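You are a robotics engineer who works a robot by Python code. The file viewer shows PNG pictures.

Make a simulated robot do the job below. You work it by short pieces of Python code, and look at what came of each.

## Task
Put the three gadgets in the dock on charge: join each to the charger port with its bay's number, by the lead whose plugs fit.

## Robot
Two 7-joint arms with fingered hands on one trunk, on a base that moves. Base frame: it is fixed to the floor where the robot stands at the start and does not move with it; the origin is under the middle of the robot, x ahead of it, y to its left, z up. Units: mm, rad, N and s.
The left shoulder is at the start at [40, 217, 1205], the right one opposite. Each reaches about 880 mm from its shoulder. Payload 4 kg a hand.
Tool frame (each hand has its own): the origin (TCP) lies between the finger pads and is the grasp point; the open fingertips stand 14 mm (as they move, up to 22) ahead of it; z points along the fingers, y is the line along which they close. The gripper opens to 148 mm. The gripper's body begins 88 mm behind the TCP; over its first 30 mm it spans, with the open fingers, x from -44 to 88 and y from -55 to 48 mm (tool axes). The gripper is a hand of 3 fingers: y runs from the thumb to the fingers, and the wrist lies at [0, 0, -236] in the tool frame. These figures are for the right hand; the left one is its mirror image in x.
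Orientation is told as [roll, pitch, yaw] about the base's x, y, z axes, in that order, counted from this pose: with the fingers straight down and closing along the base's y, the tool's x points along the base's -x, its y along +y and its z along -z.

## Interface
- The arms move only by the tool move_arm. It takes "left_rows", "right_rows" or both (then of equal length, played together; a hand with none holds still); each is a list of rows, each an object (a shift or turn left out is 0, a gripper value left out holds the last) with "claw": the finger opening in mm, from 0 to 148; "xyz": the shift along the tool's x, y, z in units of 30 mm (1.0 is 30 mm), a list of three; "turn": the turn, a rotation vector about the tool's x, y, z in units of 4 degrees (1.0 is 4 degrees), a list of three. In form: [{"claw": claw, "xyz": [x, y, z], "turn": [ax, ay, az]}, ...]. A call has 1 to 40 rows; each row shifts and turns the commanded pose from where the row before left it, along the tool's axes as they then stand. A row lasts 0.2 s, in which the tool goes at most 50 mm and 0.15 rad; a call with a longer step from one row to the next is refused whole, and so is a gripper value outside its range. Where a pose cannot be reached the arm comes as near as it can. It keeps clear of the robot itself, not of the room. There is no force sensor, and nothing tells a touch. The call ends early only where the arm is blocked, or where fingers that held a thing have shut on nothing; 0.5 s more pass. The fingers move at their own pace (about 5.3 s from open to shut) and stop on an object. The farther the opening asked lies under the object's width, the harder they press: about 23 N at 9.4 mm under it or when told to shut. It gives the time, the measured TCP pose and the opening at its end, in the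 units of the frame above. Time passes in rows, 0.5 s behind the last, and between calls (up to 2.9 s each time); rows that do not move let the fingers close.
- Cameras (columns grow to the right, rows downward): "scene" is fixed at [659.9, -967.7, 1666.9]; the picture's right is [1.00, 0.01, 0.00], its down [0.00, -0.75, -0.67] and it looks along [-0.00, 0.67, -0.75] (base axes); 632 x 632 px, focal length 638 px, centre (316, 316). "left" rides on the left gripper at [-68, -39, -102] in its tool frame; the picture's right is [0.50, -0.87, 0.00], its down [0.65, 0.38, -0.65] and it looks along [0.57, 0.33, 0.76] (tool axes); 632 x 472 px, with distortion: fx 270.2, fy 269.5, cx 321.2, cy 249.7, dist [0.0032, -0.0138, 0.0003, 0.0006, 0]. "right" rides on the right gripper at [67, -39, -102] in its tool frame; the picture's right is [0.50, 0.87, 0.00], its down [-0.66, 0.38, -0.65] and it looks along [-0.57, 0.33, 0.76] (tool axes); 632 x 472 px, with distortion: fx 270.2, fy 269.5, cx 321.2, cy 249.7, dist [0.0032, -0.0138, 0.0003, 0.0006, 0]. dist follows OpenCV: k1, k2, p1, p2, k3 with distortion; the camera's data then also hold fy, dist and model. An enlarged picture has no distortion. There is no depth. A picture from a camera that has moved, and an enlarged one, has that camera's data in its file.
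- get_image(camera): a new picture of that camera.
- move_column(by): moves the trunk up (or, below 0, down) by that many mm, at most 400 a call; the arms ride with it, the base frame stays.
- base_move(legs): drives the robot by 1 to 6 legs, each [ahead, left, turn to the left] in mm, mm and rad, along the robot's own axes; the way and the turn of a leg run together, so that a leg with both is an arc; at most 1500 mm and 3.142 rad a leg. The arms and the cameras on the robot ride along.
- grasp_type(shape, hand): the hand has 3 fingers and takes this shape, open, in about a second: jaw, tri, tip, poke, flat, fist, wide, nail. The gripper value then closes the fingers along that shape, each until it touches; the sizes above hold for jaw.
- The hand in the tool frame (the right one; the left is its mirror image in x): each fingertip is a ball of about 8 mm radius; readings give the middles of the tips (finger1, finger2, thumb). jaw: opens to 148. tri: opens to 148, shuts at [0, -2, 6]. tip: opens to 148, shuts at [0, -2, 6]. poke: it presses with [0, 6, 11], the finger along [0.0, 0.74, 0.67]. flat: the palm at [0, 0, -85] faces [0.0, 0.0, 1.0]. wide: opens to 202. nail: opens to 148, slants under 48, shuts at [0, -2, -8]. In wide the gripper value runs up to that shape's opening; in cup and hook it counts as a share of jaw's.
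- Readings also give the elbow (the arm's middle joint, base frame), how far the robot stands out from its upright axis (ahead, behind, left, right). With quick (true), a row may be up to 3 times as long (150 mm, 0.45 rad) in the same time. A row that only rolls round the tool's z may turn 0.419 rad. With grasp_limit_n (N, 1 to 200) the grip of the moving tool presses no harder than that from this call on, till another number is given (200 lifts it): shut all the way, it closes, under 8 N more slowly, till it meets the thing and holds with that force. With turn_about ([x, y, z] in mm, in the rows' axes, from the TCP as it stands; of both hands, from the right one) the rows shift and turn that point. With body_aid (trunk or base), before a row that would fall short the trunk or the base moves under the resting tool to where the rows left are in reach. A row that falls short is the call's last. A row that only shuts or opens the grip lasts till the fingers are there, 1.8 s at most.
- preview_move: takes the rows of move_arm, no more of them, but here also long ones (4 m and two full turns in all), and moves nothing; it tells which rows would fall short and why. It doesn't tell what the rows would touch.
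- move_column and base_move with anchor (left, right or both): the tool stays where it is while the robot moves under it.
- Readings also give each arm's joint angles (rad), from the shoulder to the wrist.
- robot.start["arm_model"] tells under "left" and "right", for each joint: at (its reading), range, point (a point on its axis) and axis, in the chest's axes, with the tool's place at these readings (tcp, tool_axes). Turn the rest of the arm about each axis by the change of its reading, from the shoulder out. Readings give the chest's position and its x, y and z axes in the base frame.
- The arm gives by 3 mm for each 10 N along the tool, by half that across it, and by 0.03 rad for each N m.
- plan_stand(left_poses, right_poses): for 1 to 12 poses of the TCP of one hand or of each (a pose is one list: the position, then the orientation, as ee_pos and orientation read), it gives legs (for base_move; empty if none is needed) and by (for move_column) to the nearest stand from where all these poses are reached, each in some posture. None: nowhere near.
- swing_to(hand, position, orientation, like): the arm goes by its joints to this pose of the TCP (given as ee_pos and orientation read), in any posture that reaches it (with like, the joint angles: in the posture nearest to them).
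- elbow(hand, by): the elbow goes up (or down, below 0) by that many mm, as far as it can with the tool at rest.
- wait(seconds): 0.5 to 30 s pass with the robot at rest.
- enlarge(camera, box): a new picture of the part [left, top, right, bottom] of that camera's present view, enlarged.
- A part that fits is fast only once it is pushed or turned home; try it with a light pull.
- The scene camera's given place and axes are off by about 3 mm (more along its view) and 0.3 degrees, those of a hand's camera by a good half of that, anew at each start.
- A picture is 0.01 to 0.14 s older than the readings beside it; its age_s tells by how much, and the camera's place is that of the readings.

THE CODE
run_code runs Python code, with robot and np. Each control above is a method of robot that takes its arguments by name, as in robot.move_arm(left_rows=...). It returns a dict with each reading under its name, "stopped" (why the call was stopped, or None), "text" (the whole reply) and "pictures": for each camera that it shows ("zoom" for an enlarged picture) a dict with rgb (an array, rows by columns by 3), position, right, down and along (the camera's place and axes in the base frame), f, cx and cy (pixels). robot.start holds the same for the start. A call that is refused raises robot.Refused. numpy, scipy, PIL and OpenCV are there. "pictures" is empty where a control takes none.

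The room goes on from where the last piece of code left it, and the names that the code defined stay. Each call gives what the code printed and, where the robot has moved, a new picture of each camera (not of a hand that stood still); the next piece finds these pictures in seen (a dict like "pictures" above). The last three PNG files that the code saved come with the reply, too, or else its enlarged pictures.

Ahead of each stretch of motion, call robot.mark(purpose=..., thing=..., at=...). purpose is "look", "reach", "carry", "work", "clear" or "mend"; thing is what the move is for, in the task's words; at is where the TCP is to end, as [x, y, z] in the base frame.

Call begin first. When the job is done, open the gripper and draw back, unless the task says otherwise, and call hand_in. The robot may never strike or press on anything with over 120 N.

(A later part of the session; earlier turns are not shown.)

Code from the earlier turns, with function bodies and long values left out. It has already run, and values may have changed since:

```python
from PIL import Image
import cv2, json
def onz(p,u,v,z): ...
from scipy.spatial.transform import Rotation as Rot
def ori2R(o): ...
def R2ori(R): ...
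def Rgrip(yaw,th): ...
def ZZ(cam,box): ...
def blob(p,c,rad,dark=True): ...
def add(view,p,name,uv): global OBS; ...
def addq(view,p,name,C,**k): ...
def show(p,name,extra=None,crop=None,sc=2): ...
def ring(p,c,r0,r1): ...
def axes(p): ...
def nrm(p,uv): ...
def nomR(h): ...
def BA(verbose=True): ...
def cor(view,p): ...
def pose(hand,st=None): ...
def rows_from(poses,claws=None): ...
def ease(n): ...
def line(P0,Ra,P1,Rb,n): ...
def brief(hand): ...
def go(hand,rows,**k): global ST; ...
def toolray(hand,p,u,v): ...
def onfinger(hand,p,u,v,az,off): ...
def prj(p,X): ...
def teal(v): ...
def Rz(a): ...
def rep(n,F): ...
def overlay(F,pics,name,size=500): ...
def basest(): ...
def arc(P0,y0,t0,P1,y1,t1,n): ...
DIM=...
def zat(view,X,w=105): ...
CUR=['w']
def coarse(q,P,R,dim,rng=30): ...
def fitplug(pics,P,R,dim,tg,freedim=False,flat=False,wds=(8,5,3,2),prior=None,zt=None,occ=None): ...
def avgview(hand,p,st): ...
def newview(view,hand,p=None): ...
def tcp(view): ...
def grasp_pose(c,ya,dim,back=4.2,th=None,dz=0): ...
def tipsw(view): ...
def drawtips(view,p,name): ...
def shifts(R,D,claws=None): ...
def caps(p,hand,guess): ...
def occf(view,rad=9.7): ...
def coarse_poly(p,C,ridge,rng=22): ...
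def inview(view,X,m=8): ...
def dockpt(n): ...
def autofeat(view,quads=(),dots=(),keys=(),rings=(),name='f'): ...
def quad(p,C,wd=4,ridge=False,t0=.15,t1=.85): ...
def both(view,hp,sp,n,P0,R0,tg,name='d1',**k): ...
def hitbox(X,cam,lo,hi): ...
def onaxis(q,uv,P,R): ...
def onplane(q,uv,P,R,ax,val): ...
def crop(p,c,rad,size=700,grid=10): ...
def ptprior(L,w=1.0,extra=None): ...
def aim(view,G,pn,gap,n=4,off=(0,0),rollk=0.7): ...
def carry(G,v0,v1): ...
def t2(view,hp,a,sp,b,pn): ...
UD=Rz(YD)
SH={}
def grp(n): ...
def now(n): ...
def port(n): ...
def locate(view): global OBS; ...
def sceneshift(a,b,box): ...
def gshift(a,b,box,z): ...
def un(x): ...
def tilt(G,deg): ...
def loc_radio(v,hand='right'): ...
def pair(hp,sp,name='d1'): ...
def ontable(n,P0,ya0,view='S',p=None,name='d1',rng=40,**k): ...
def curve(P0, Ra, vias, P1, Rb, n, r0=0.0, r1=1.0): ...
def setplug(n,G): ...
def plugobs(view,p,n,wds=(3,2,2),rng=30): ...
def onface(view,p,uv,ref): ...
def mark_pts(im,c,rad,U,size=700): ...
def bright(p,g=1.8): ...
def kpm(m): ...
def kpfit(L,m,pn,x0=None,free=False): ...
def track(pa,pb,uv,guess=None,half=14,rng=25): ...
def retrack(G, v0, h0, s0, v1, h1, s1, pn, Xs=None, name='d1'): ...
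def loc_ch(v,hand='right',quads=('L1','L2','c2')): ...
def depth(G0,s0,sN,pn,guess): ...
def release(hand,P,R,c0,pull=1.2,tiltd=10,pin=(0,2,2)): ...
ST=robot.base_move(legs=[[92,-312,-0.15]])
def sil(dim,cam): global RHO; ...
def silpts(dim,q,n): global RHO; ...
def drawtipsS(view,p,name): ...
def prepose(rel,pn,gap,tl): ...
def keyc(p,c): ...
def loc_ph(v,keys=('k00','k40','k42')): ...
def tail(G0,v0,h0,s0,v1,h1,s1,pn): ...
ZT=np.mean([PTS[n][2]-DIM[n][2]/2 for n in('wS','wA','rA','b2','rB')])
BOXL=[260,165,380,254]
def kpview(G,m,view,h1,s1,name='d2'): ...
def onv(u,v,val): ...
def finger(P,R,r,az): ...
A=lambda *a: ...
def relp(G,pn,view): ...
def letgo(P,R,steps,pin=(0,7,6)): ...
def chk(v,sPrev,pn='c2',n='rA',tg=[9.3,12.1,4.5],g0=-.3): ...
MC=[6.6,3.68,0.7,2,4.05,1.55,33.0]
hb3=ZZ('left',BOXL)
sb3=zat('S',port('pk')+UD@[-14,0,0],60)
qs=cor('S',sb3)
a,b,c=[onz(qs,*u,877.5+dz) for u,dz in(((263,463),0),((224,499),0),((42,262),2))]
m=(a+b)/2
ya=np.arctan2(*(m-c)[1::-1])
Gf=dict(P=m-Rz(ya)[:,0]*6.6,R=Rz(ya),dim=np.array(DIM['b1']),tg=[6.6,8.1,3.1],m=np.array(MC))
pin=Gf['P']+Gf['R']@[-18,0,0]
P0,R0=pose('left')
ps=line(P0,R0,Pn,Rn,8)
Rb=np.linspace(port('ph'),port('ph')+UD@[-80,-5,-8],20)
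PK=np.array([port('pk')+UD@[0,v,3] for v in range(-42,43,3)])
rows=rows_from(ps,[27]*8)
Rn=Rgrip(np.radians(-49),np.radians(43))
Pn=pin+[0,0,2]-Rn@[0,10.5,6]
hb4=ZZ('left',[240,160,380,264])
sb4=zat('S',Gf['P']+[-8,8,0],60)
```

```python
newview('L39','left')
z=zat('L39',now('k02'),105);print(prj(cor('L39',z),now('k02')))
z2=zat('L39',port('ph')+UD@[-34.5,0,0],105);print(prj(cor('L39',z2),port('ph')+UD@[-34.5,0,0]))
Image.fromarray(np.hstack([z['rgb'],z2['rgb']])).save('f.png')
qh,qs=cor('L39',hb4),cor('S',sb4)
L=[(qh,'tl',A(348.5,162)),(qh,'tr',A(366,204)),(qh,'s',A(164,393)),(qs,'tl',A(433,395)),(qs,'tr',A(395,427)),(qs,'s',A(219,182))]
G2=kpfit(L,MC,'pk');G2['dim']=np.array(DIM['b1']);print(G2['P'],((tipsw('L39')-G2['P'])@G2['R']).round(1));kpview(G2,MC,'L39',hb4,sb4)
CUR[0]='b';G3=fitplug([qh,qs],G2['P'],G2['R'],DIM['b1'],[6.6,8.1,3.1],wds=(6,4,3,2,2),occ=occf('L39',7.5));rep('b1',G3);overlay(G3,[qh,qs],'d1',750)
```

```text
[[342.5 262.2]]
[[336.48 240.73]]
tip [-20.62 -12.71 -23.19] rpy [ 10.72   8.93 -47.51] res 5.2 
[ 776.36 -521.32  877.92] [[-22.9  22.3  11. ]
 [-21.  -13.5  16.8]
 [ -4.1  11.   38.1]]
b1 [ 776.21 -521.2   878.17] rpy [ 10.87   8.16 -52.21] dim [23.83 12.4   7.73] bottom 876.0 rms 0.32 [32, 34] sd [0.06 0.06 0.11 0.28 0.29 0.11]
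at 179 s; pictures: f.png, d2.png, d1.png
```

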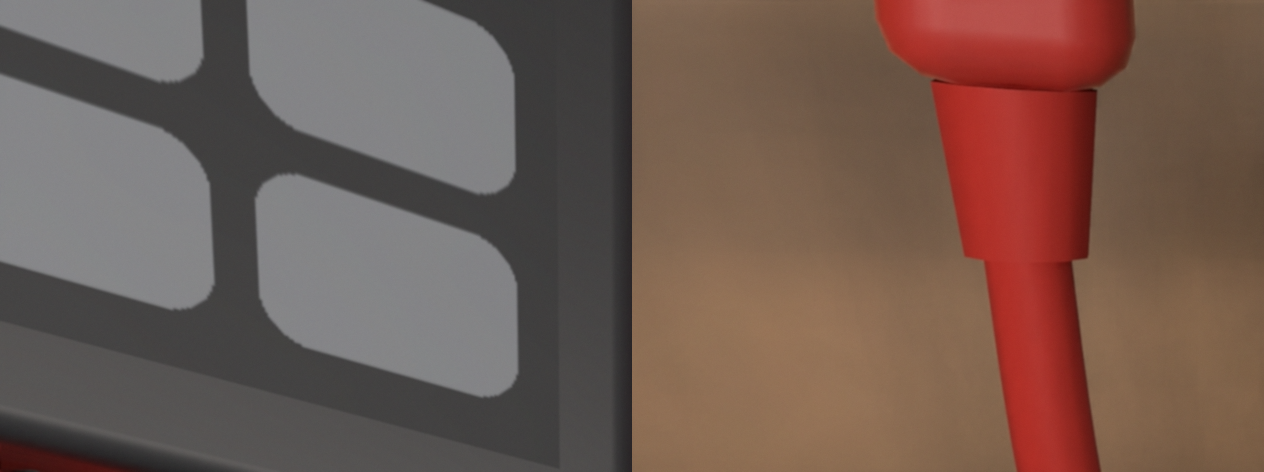

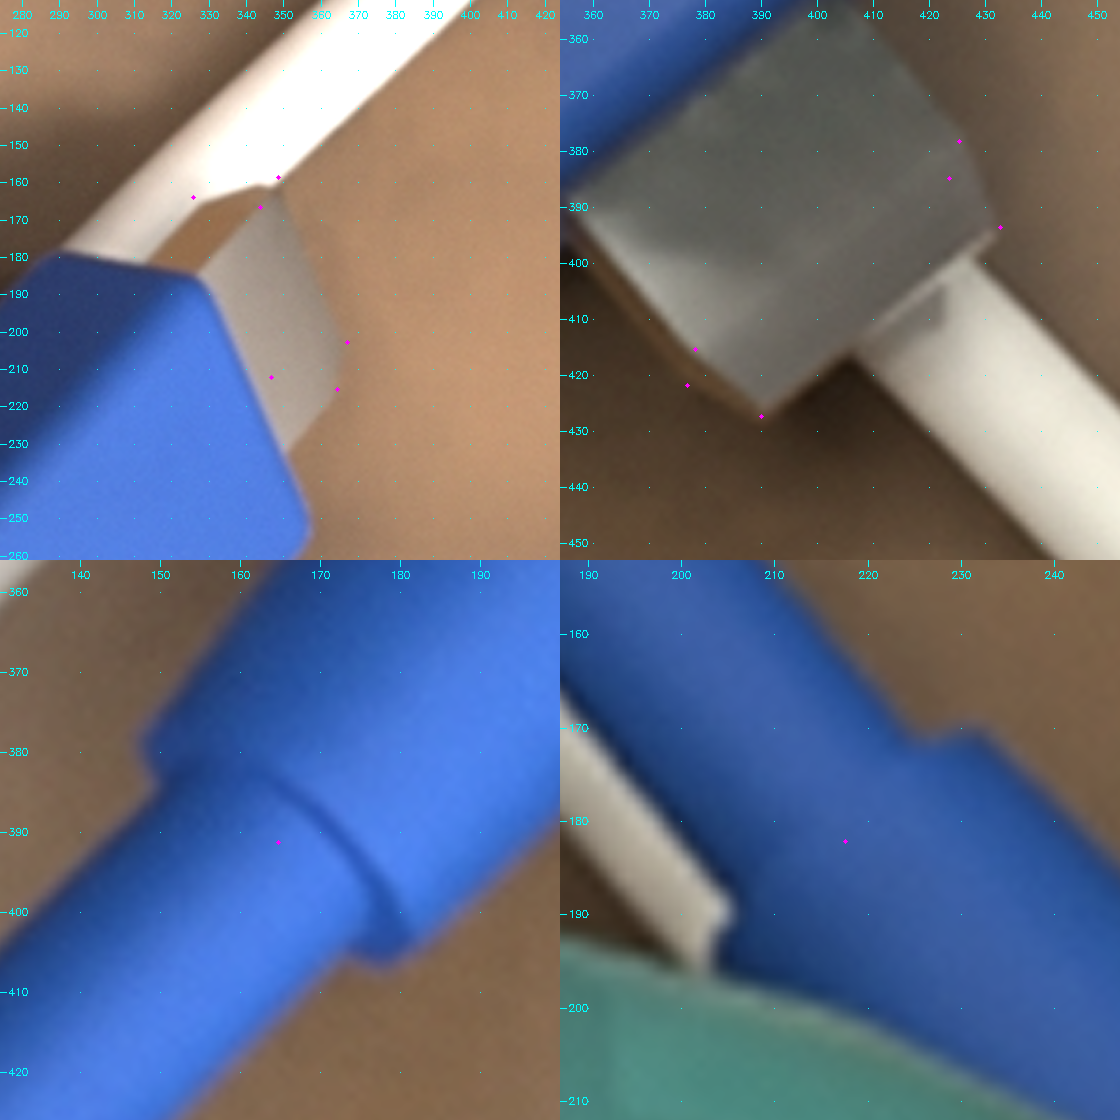

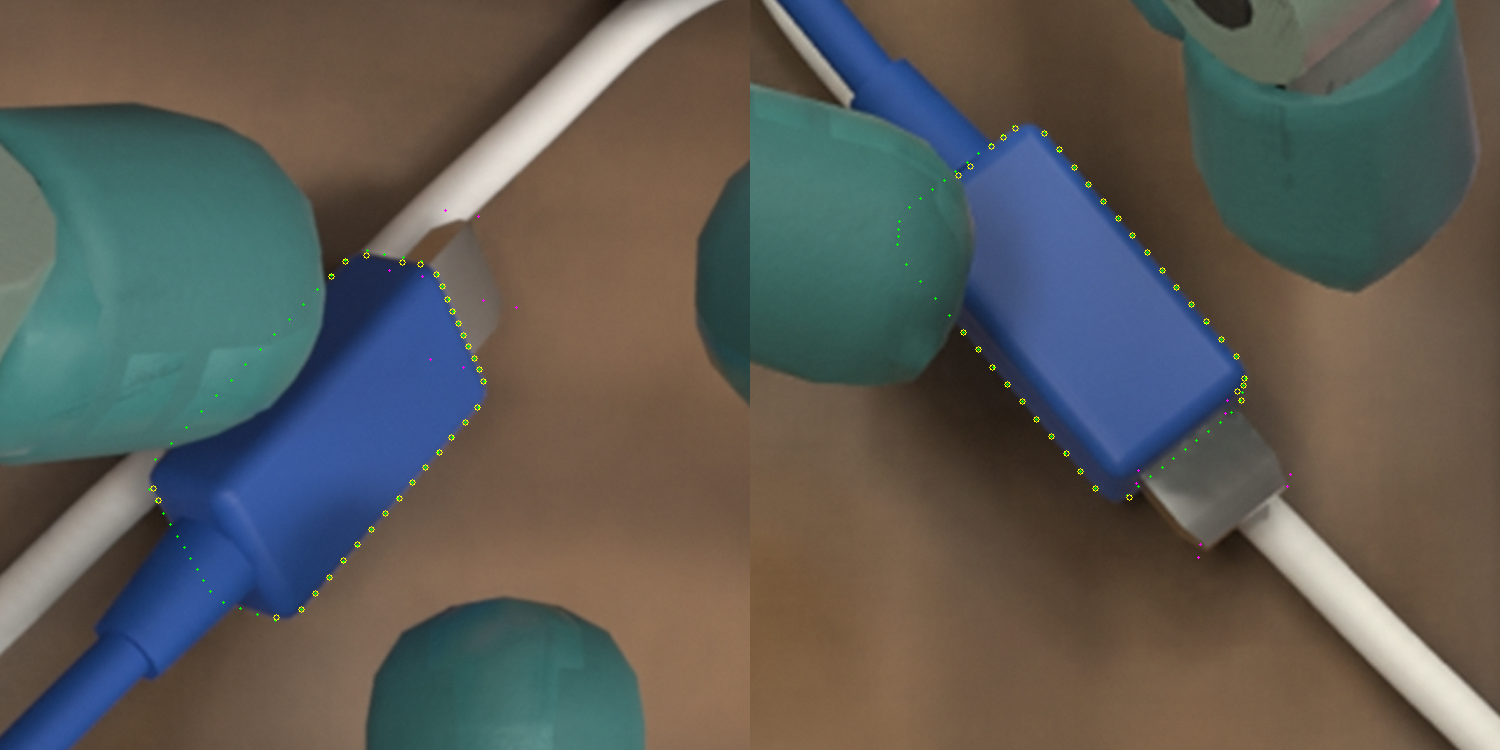

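```python
zs=zat('S',now('k02'),40);u0=prj(cor('S',zs),now('k02'))[0];u1=keyc(zs,u0);dk=onz(cor('S',zs),*u1,now('k02')[2])-onz(cor('S',zs),*u0,now('k02')[2]);print('key shift',dk@UD)
SH['phone']=SH['phone']+dk
newview('L39','left');autofeat('L39',keys=['k02'],name=None);locate('L39')
qh=cor('L39',hb4)
G3=fitplug([qh,qs],G3['P'],G3['R'],DIM['b1'],[6.6,8.1,3.1],wds=(10,8,6,4,3,2,2),occ=occf('L39',7.5));rep('b1',G3);relp(G3,'pk','L39')
P0,R0=tcp('L39');Rn=G3['R']@Rot.from_euler('x',-3,degrees=True).as_matrix()@Rgrip(0,np.radians(50))
pin=G3['P']+G3['R']@[-17.5,0,1.5];Pn=pin-Rn@[.3,8,6]
print(Pn-P0,(Pn+np.array(ST['left_fingertips'])@Rn.T)[:,2]-ZT)
F=np.concatenate([finger(Pn,Rn,20,a) for a in np.radians([150,30,-90])]);print(F[:,2].min()-ZT,'red %.0f pink %.0f'%tuple(np.linalg.norm(F[:,None]-Q[None],axis=2).min() for Q in(Rb,PK)))
if G3['rms']<.6 and min(G3['n'])>20:
    go('left',rows_from(curve(P0,R0,[np.r_[Pn[:2],P0[2]-5]],Pn,Rn,5,0,.8),[None,None,None,None,23]))
    newview('L40','left');autofeat('L40',keys=['k02'],name='f');locate('L40')
    hb5=ZZ('left',[250,150,390,254]);sb5=zat('S',Gf['P']+[-8,8,0],60)
    G4=both('L40',hb5,sb5,'b1',G3['P'],G3['R'],[6.6,8.1,3.1],name='d1',rng=25);relp(G4,'pk','L40');print(tipsw('L40')[:,2]-ZT)
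```

```text
key shift [-0.16 -1.45  0.  ]
locate L39 1 max 0.1 [ 1.1  -0.71  0.3   0.21  0.56  0.54]
b1 [ 776.26 -521.63  878.65] rpy [ 11.18   8.02 -52.21] dim [23.83 12.4   7.73] bottom 876.45 rms 0.24 [16, 33] sd [0.07 0.08 0.12 0.35 0.35 0.12]
tip [-20.7  -13.04 -22.35] rpy [ 11.18   8.02 -47.63] pinch [[-21.5, 22.4, 10.9], [-19.5, -13.3, 17.0], [-2.2, 11.3, 37.9]]
[ -3.08  -2.12 -15.31] [13.16  6.8  31.33]
8.071169871849065 red 32 pink 25
at 179 s; pictures: 655_zoom.png, 657_zoom.png
```

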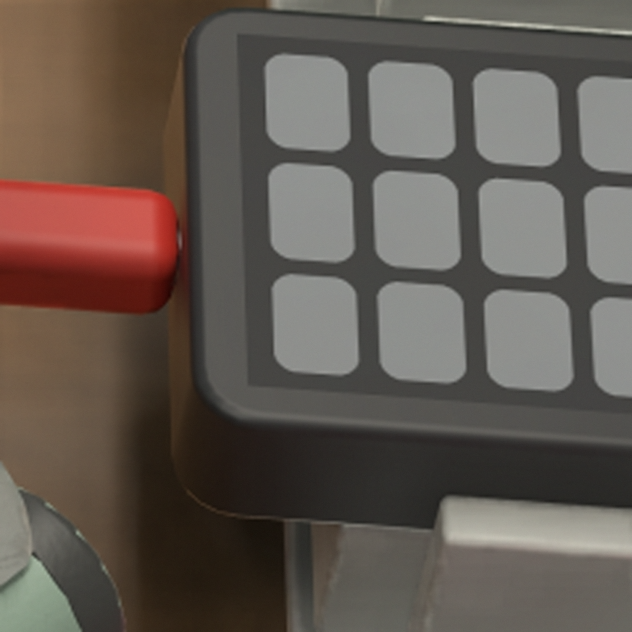

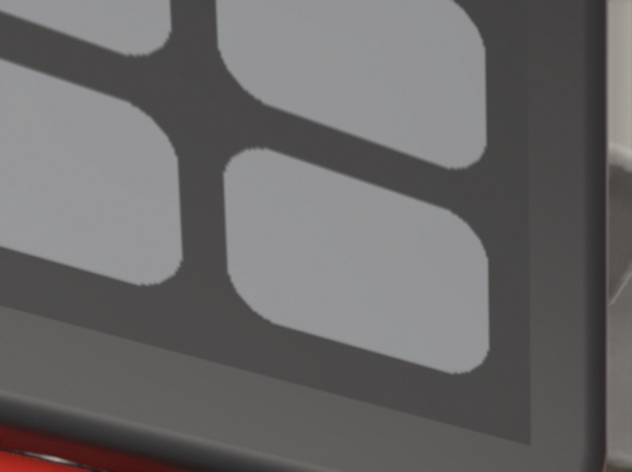

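```python
G3=both('L39',hb4,sb4,'b1',G3['P'],G3['R'],[6.6,8.1,3.1],name='d2',rng=35);relp(G3,'pk','L39')
P0,R0=tcp('L39');Rn=G3['R']@Rot.from_euler('x',-4.5,degrees=True).as_matrix()@Rgrip(0,np.radians(50))
pin=G3['P']+G3['R']@[-17.5,0,2];Pn=pin-Rn@[.3,8,6]
lo=((Pn+np.array(ST['left_fingertips'])@Rn.T)[:,2]-ZT).min();Pn[2]+=max(0,8.5-lo)
print(Pn-P0,(Pn+np.array(ST['left_fingertips'])@Rn.T)[:,2]-ZT)
if G3['rms']<.6 and min(G3['n'])>20:
    go('left',rows_from(curve(P0,R0,[np.r_[Pn[:2],P0[2]-5]],Pn,Rn,5,0,.8),[None,None,None,None,22]))
    newview('L40','left');autofeat('L40',keys=['k02'],name='f');locate('L40')
    hb5=ZZ('left',[250,150,390,254]);sb5=zat('S',Gf['P']+[-8,8,0],60)
    G4=both('L40',hb5,sb5,'b1',G3['P'],G3['R'],[6.6,8.1,3.1],name='d1',rng=25);relp(G4,'pk','L40');print(tipsw('L40')[:,2]-ZT)
```

```text
tri [ 776.32 -521.56  879.62] [0.68, 0.68]
b1 [ 776.86 -522.42  878.51] rpy [ 11.11   8.05 -52.25] dim [23.83 12.4   7.73] bottom 876.31 rms 0.29 [34, 25] sd [0.07 0.07 0.13 0.28 0.3  0.11]
tip [-20.04 -13.79 -22.5 ] rpy [ 11.11   8.05 -47.67] pinch [[-22.5, 22.4, 10.9], [-20.5, -13.4, 16.9], [-3.2, 11.3, 37.9]]
[ -2.28  -2.86 -14.07] [13.89  8.5  32.6 ]
t 180.7 stop None pos [767.6, -509.6, 893.4] ori [-0.724, -0.114, 0.641] open 22.0 
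 tips [[-15.9, 9.2, 6.3], [16.5, 9.0, 6.3], [0.0, -18.9, 5.7]] q [2.051, 0.644, -2.135, 1.855, -1.911, 0.677, 0.351] el [528.2, -159.0, 1154.3] chest [157.1, -529.0, 1024.5]
locate L40 1 max 0.1 [-0.17  0.98  0.54 -0.54  0.11 -0.37]
tri [ 776.49 -521.11  878.36] [0.23, 0.23]
b1 [ 776.59 -521.02  878.41] rpy [  9.17   9.05 -51.76] dim [23.83 12.4   7.73] bottom 876.42 rms 0.35 [41, 23] sd [0.07 0.06 0.13 0.35 0.48 0.14]
tip [-20.39 -12.36 -22.71] rpy [  9.17   9.05 -47.18] pinch [[-18.4, 16.5, 0.6], [-18.5, -15.9, 2.2], [-1.2, 1.5, 23.5]]
[13.77 10.25 30.95]
at 181 s; pictures: scene, left, d2.png, f.png, d1.png
```

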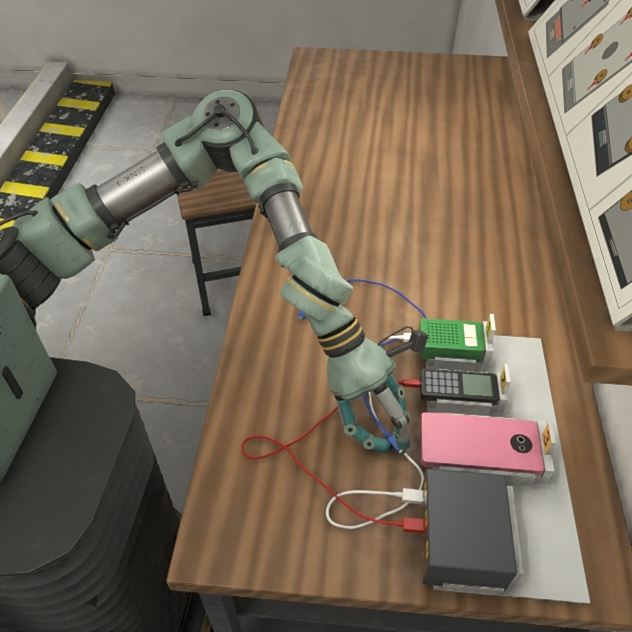

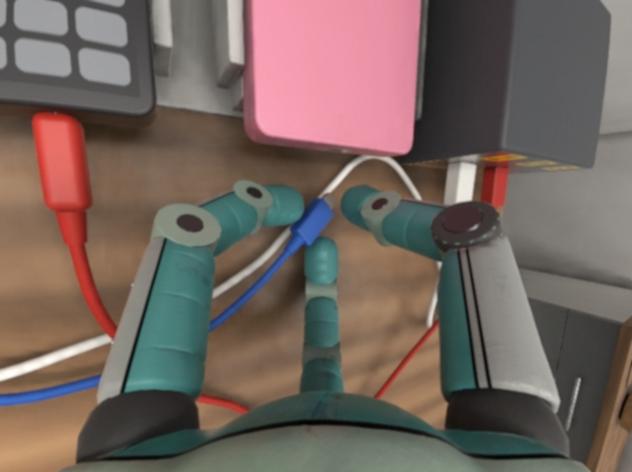

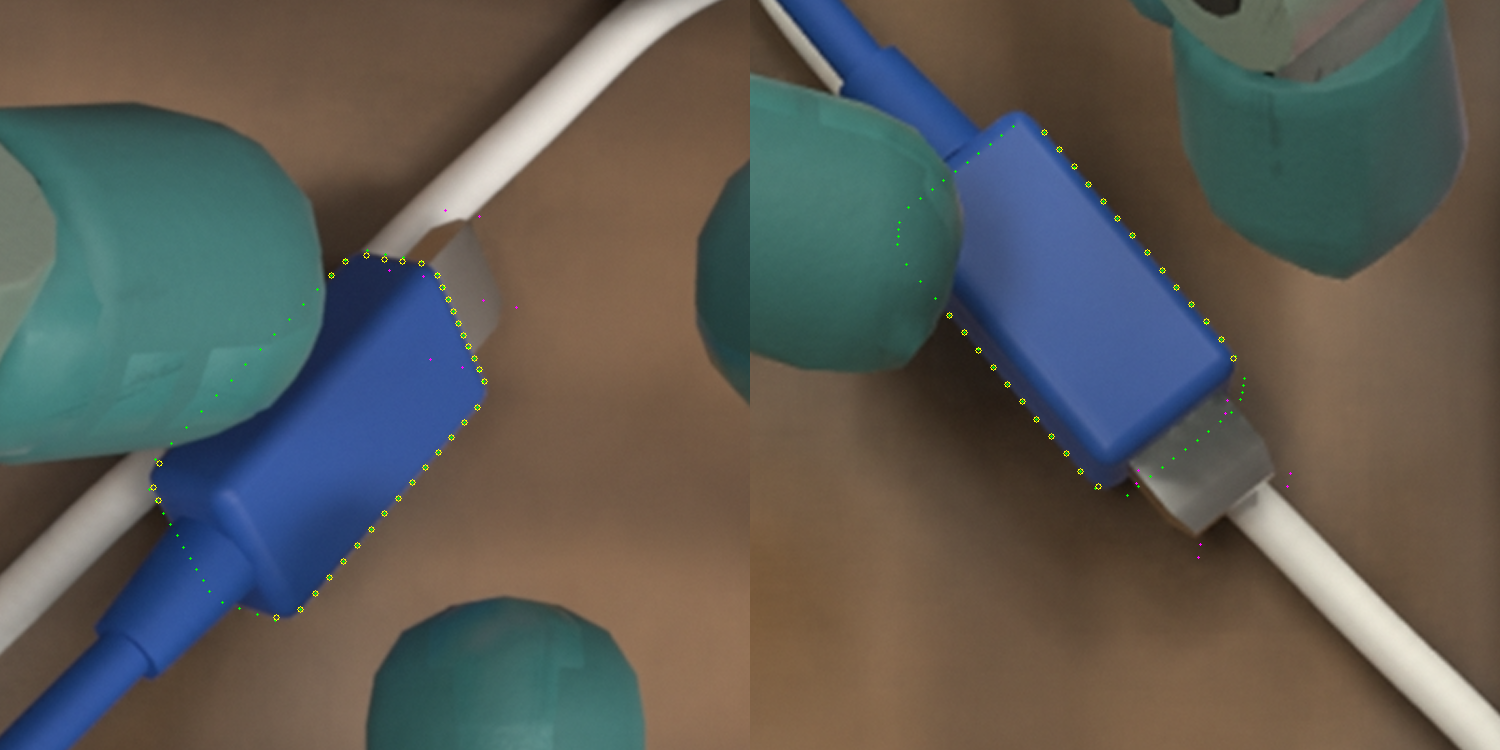

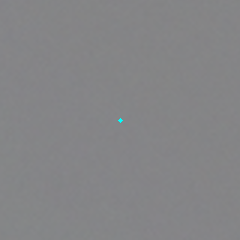

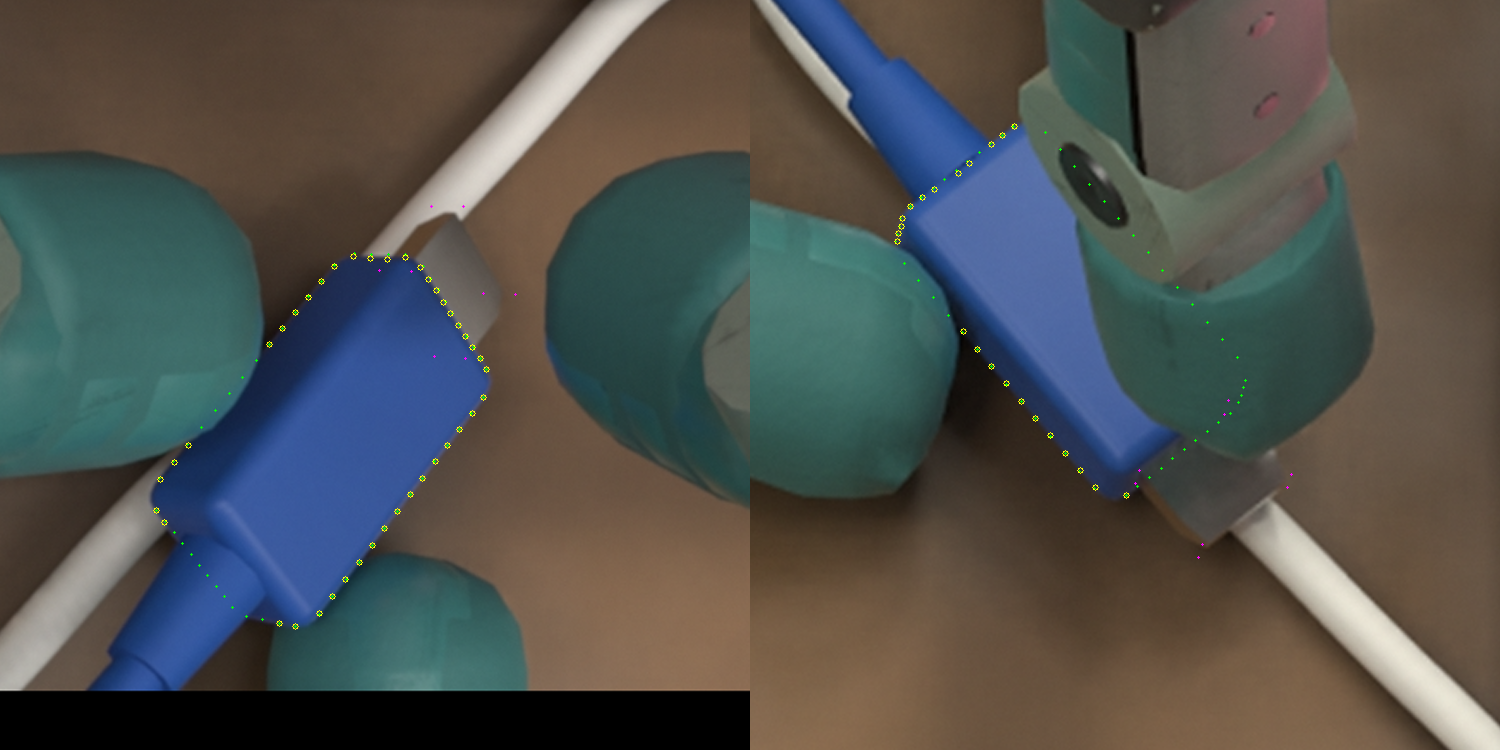

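```python
P,R=tcp('L40')
go('left',shifts(R,[[0,0,-1.9],[0,0,-1.2],[0,0,-1.0],[0,0,-.6],[0,0,-.1]],[None,18.7,15.5,12.3,9]),grasp_limit_n=14)
newview('L41','left');autofeat('L41',keys=['k02'],name=None);locate('L41')
hb6=ZZ('left',BOXL);sb6=zat('S',Gf['P']+[-8,8,0],60);pair(hb6,sb6)
print(((tipsw('L41')-G4['P'])@G4['R']).round(1),tipsw('L41')[:,2]-ZT)
kpview(G4,MC,'L41',hb6,sb6)
```

```text
t 182.2 stop None pos [765.0, -508.9, 888.4] ori [-0.724, -0.114, 0.641] open 16.7 
 tips [[-12.7, 3.2, 2.9], [11.5, 2.3, 2.6], [-0.3, -7.6, 0.7]] q [2.042, 0.646, -2.136, 1.857, -1.925, 0.674, 0.361] el [528.1, -161.3, 1151.4] chest [157.2, -529.0, 1024.5]
locate L41 1 max 0.1 [ 0.81 -0.94  0.01  0.35  0.31  0.51]
[[-16.   12.7   3.8]
 [-15.8 -11.4   5.7]
 [-10.9   0.7  14. ]] [15.84 13.9  23.18]
at 182 s; pictures: scene, left, d1.png, d2.png
```

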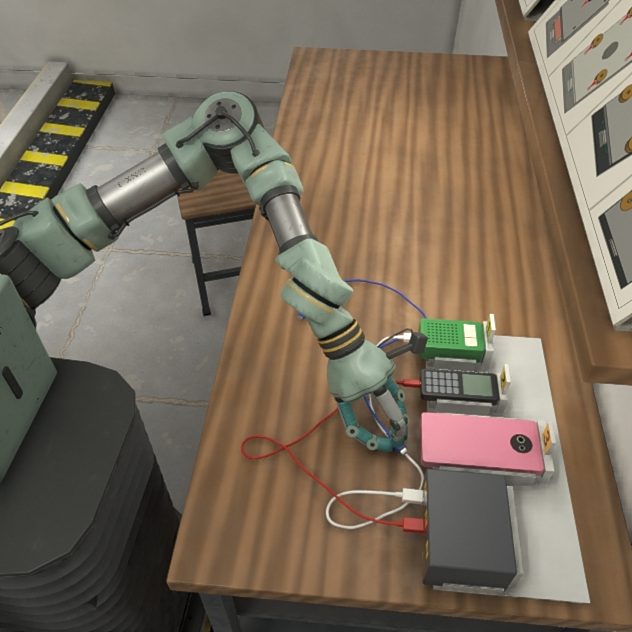

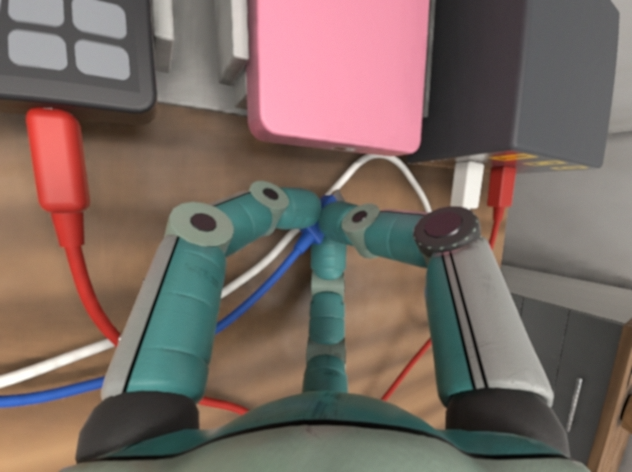

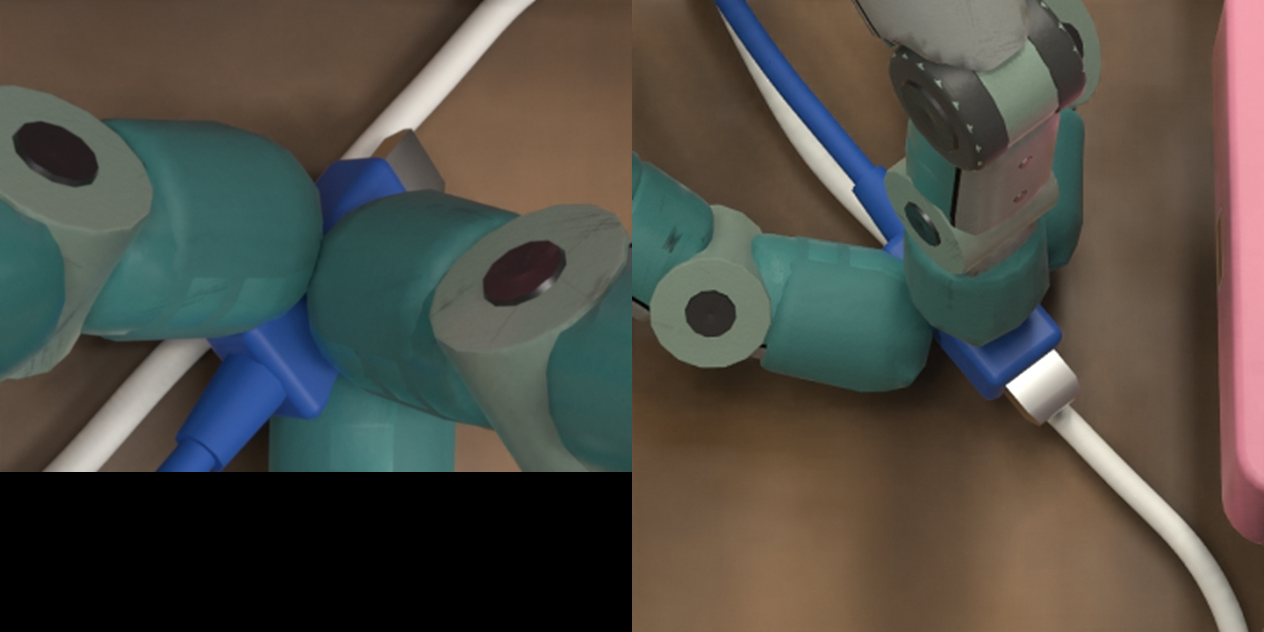

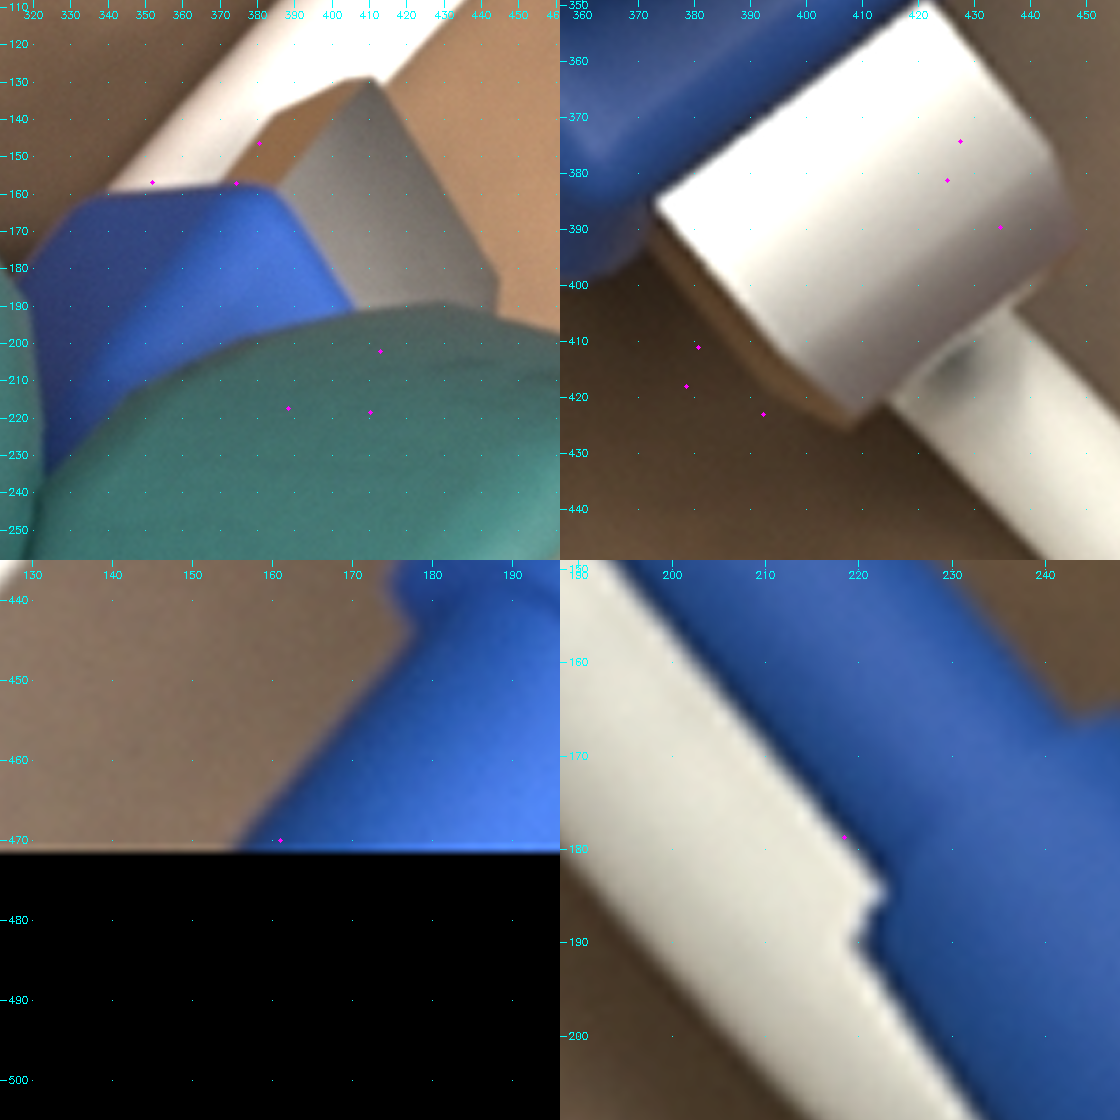

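```python
qh,qs=cor('L41',hb6),cor('S',sb6)
L=[(qh,'tl',A(411.5,128.7)),(qh,'tr',A(445,182.5)),(qh,'clb',A(384,138.5)),(qh,'s',A(195,455.5)),(qs,'tl',A(448.5,390.5)),(qs,'tr',A(408.5,424)),(qs,'s',A(236,176.5))]
G5=kpfit(L,MC,'pk');G5['dim']=np.array(DIM['b1']);relp(G5,'pk','L41')
P0,R0=tcp('L41');dR=UD@G5['R'].T;R1=dR@R0;print(R2ori(R1))
```

```text
tip [-18.65 -14.07 -19.63] rpy [  7.75   9.85 -47.34] res 2.3 
tip [-18.65 -14.07 -19.63] rpy [  7.75   9.85 -47.34] pinch [[-18.0, 11.9, 0.4], [-17.7, -12.2, 1.7], [-13.0, -0.3, 10.4]]
[-0.9   0.02  1.49]
at 182 s; pictures: none, as the robot has not moved
```

```python
Pf=port('pk')+UD@[-6.6-5.5,0,0];P1=Pf+dR@(P0-G5['P'])
ps=curve(P0,R0,[P0+[-3,0,16]],P1,R1,9,0,1)
for (P,R) in ps: print((((P+R@R0.T@(G5['P']+G5['R'][:,0]*6.6-P0))-port('pk'))@UD).round(1),end=' ')
rows=rows_from(ps)
pv=robot.preview_move(left_rows=rows+shifts(R1,[UD@[18,0,-2]]))['text'];print(pv)
if pv.startswith('every'):
    robot.mark(purpose='carry',thing='blue lead, first plug to the pink phone in bay 3',at=P1.tolist())
    go('left',rows)
    newview('L42','left');autofeat('L42',quads=['pk'],name='f');locate('L42')
    BOXP=[260,160,392,258]
    hb7=ZZ('left',BOXP);sb7=zat('S',port('pk')+UD@[-20,0,0],60)
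    G=dict(G5);G['P'],G['R']=carry(G5,'L41','L42');relp(G,'pk','L42');kpview(G,MC,'L42',hb7,sb7);pair(hb7,sb7)
```

```text
[-18.7 -14.1 -19.6] [-18.  -13.2 -17. ] [-17.  -11.9 -13.7] [-15.6 -10.2 -10.1] [-13.9  -8.3  -6.8] [-12.1  -6.3  -4.1] [-10.1  -4.3  -2.1] [-8.3 -2.5 -0.8] [-6.7 -1.  -0.2] [-5.5 -0.   0. ] every row is in reach
left fingertips at the last pose, as now bent (base frame): [[790.0, -503.0, 898.0], [788.0, -526.0, 899.0], [793.0, -515.0, 907.0]]
t 184.6 stop None pos [770.7, -513.5, 903.9] ori [-0.903, 0.018, 1.483] open 16.9 
 tips [[-10.9, 3.0, 3.7], [11.5, 2.3, 2.6], [-0.3, -7.6, 0.7]] q [2.016, 0.424, -2.068, 2.014, -2.709, 1.463, 1.463] el [554.5, -234.2, 1159.1] chest [157.7, -530.0, 1024.2]
locate L42 4 max 2.2 [-0.26 -0.59 -0.28  0.42 -0.25 -0.16]
tip [-5.95  1.06 -0.44] rpy [ 0.16 -0.23 -0.22] pinch [[-17.2, 10.1, 0.1], [-17.7, -12.2, 1.7], [-13.0, -0.3, 10.4]]
at 185 s; pictures: scene, left, f.png, d2.png, d1.png
```

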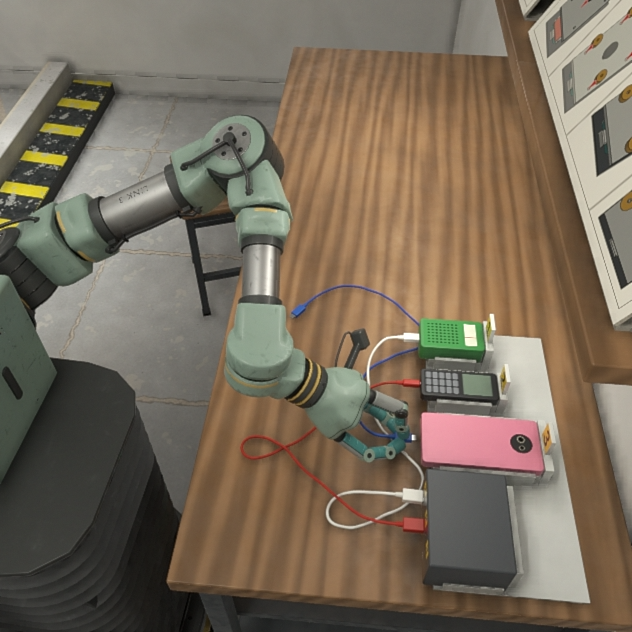

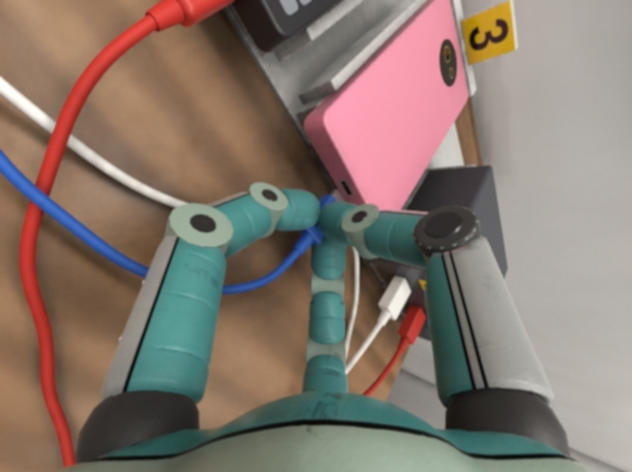

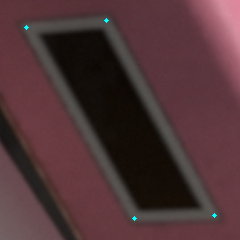

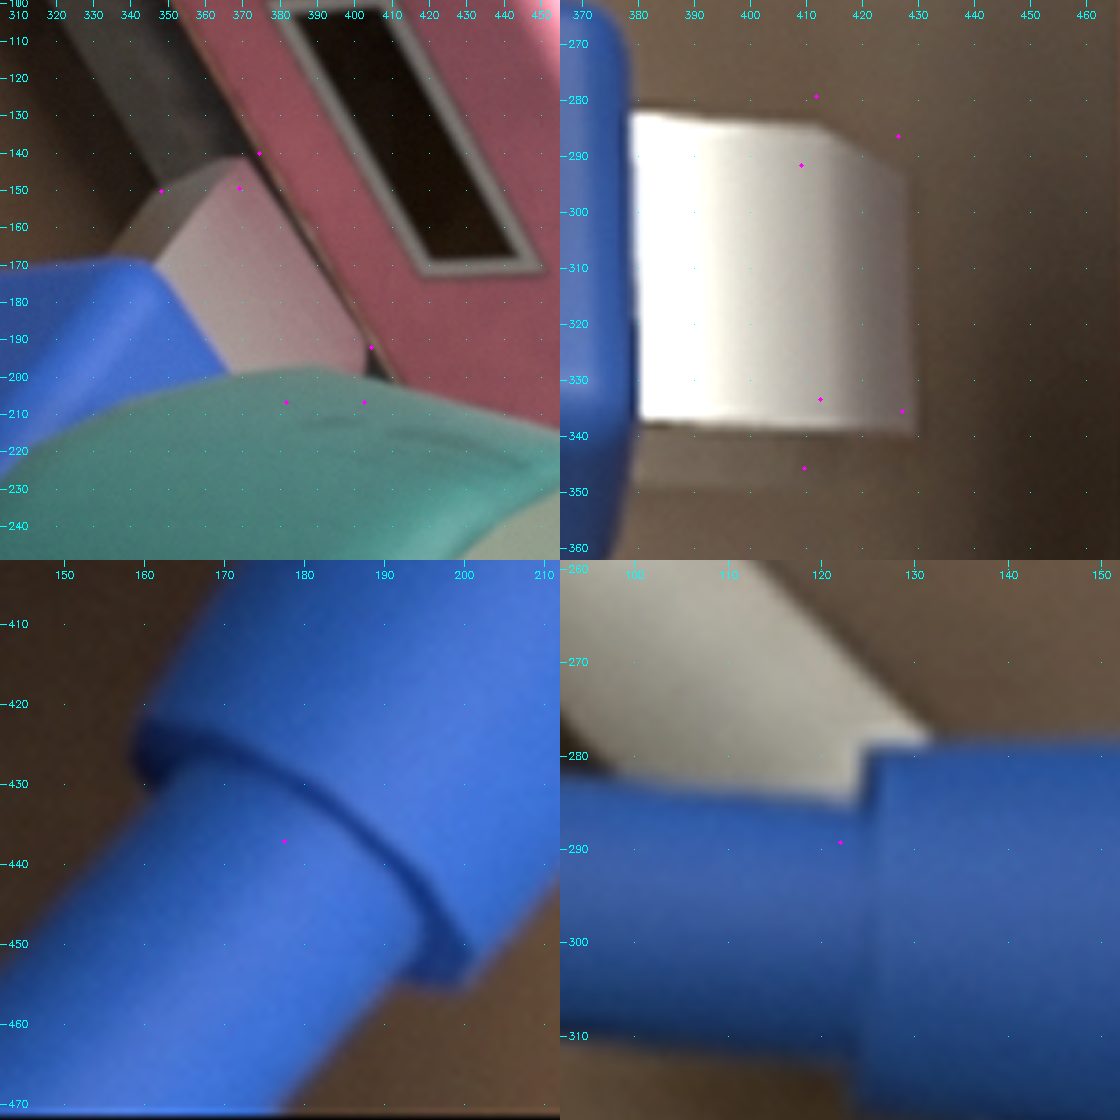

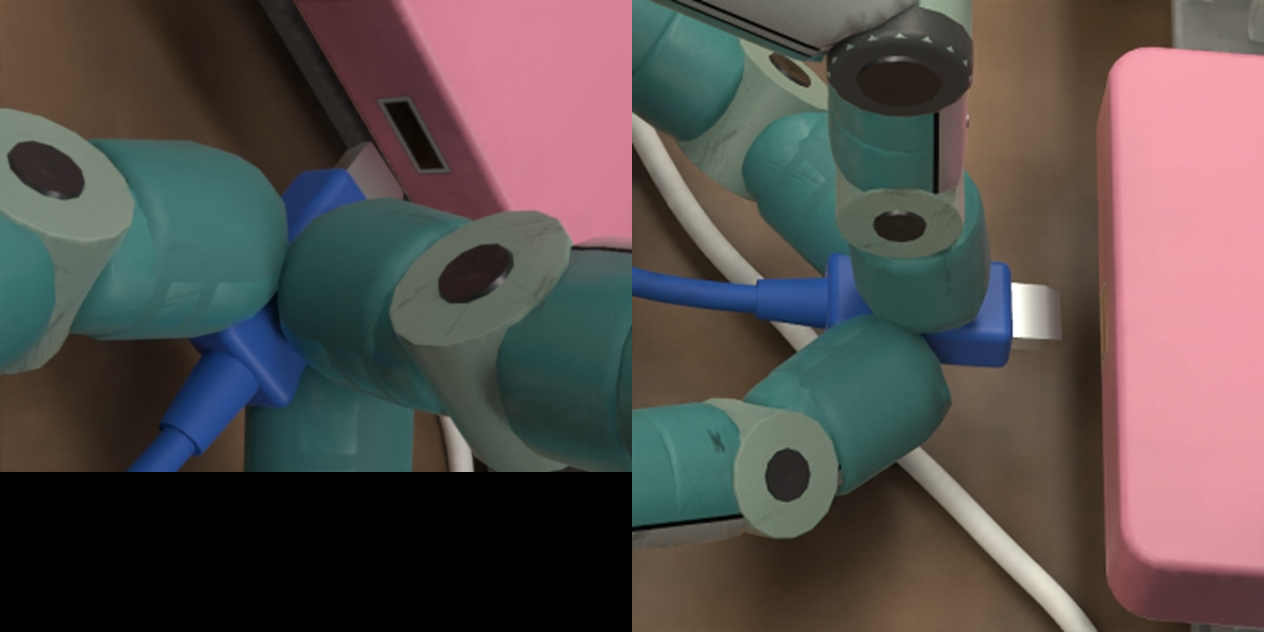

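```python
qh,qs=cor('L42',hb7),cor('S',sb7)
L=[(qh,'tl',A(371.3,141)),(qh,'tr',A(403.3,191.5)),(qh,'clb',A(347,150.5)),(qh,'s',A(179.5,440)),(qs,'tl',A(428,294)),(qs,'cl',A(412.5,284.7)),(qs,'tr',A(429.5,340)),(qs,'s',A(124,298.5))]
G6=kpfit(L,MC,'pk');G6['dim']=np.array(DIM['b1']);relp(G6,'pk','L42')
G7=fitplug([qh,qs],G6['P'],G6['R'],DIM['b1'],[6.6,8.1,3.1],wds=(4,3,2,2),occ=occf('L42',7.5),prior=ptprior([(q,kpm(MC)[k],u) for q,k,u in L]));G7['m']=G6['m'];relp(G7,'pk','L42');overlay(G7,[qh,qs],'d1',750)
z=zat('S',port('pk')+UD@[-4,0,0],24);U_=prj(cor('S',z),np.array([now('pk%d'%i) for i in range(4)]));im=bright(z,1.3)['rgb'].copy()
for u in U_: cv2.circle(im,(int(round(u[0])),int(round(u[1]))),2,(0,255,255),-1)
Image.fromarray(im).save('d2.png')
```

```text
tip [-5.59  0.69 -1.17] rpy [-1.53 -0.32  0.59] res 1.9 
tip [-5.59  0.69 -1.17] rpy [-1.53 -0.32  0.59] pinch [[-17.4, 10.8, 1.1], [-18.2, -11.6, 2.1], [-13.3, 0.0, 11.2]]
tip [-5.62  0.72 -1.15] rpy [-1.81 -0.32  0.57] pinch [[-17.4, 10.8, 1.2], [-18.2, -11.6, 2.1], [-13.3, -0.1, 11.2]]
at 187 s; pictures: d1.png, d2.png
```

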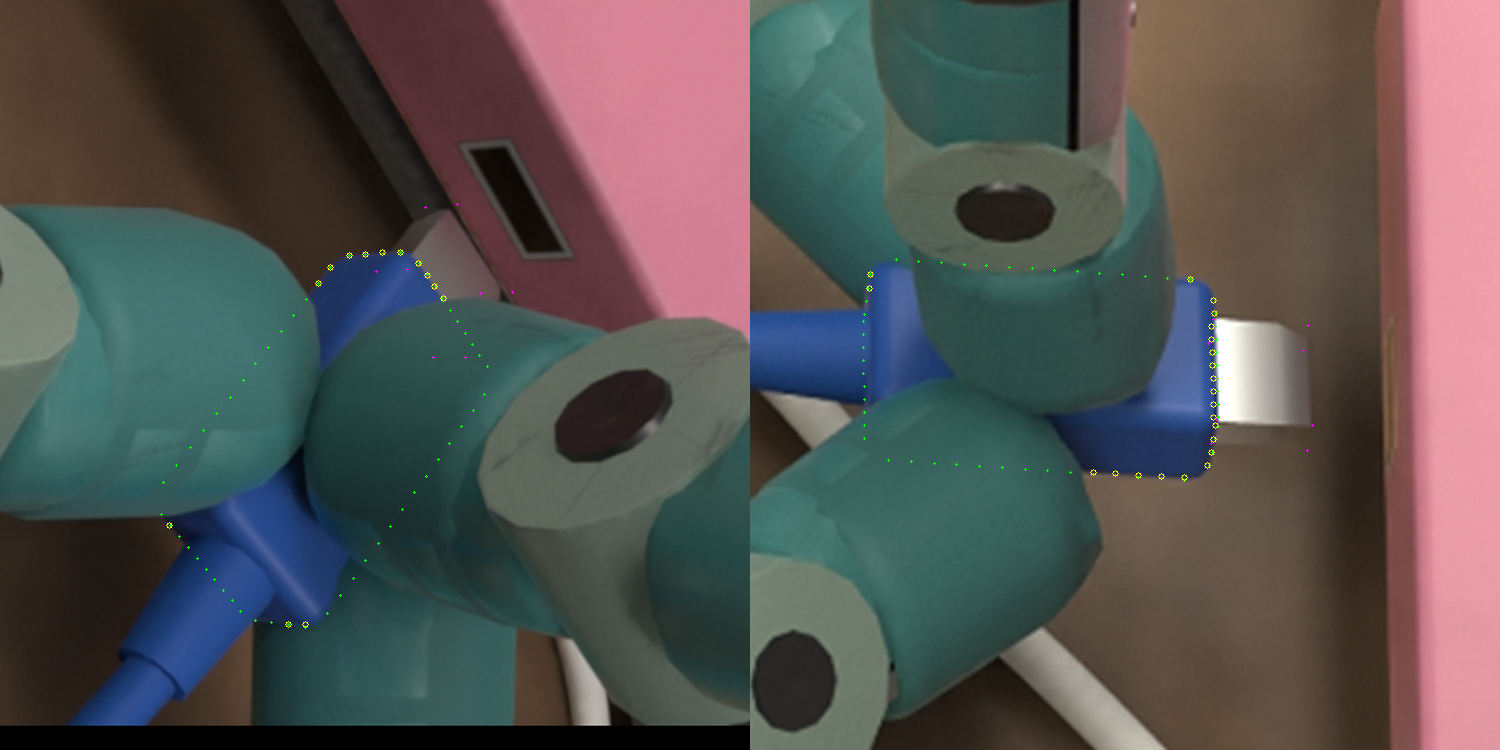

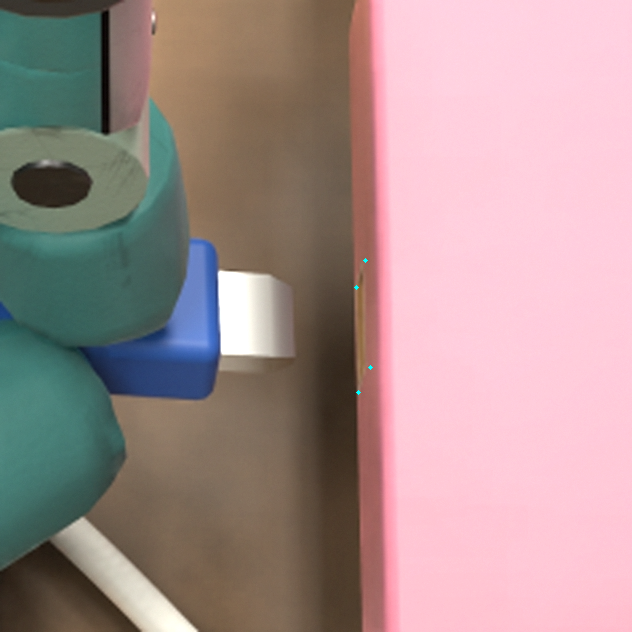

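```python
robot.mark(purpose='work',thing='blue lead, first plug into the pink phone',at=(tcp('L42')[0]+UD@[12,0,0]).tolist())
go('left',aim('L42',G7,'pk',1.5,n=3))
def look(v,vp,Gp,hp,sp,pn,quads,box=None):
    newview(v,'left');autofeat(v,quads=quads,name='f');locate(v)
    h=ZZ('left',box or BOXP);s_=zat('S',port(pn)+UD@[-20,0,0],60)
    G=dict(Gp);G['P'],G['R']=carry(Gp,vp,v);relp(G,pn,v)
    G=retrack(Gp,vp,hp,sp,v,h,s_,pn,Xs=[[-33,0,0],[-.4,5.8,1.5]],name=None);kpview(G,MC,v,h,s_);pair(h,s_);return G,h,s_
G8,hb8,sb8=look('L43','L42',G7,hb7,sb7,'pk',['pk'])
```

```text
t 188.2 stop None pos [774.6, -513.0, 905.2] ori [-0.897, -0.003, 1.479] open 16.4 
 tips [[-11.1, 4.3, 2.9], [10.4, 2.9, 4.0], [-0.3, -7.6, 0.7]] q [2.021, 0.412, -2.07, 1.991, -2.686, 1.457, 1.435] el [553.3, -243.8, 1161.4] chest [157.7, -530.2, 1024.2]
locate L43 4 max 2.2 [ 0.28 -0.11 -0.22  0.01  0.27 -0.09]
tip [-2.37 -0.12  0.37] rpy [-0.64 -0.01  0.31] pinch [[-18.8, 11.0, 0.7], [-17.5, -10.5, 0.7], [-13.3, -0.1, 11.2]]
1.0 [-2.81  0.38] | 0.76 [-26.63   2.22] | 0.95 [-3.48  0.96] | 0.98 [1.24 3.82] | 
tip [-3.19 -0.35  0.18] rpy [-0.64 -0.08 -0.27] res 20.3 
pinch [[-18.1, 11.0, 0.9], [-16.6, -10.5, 1.0], [-12.5, -0.0, 11.4]]
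at 188 s; pictures: scene, left, f.png, d2.png, d1.png
```

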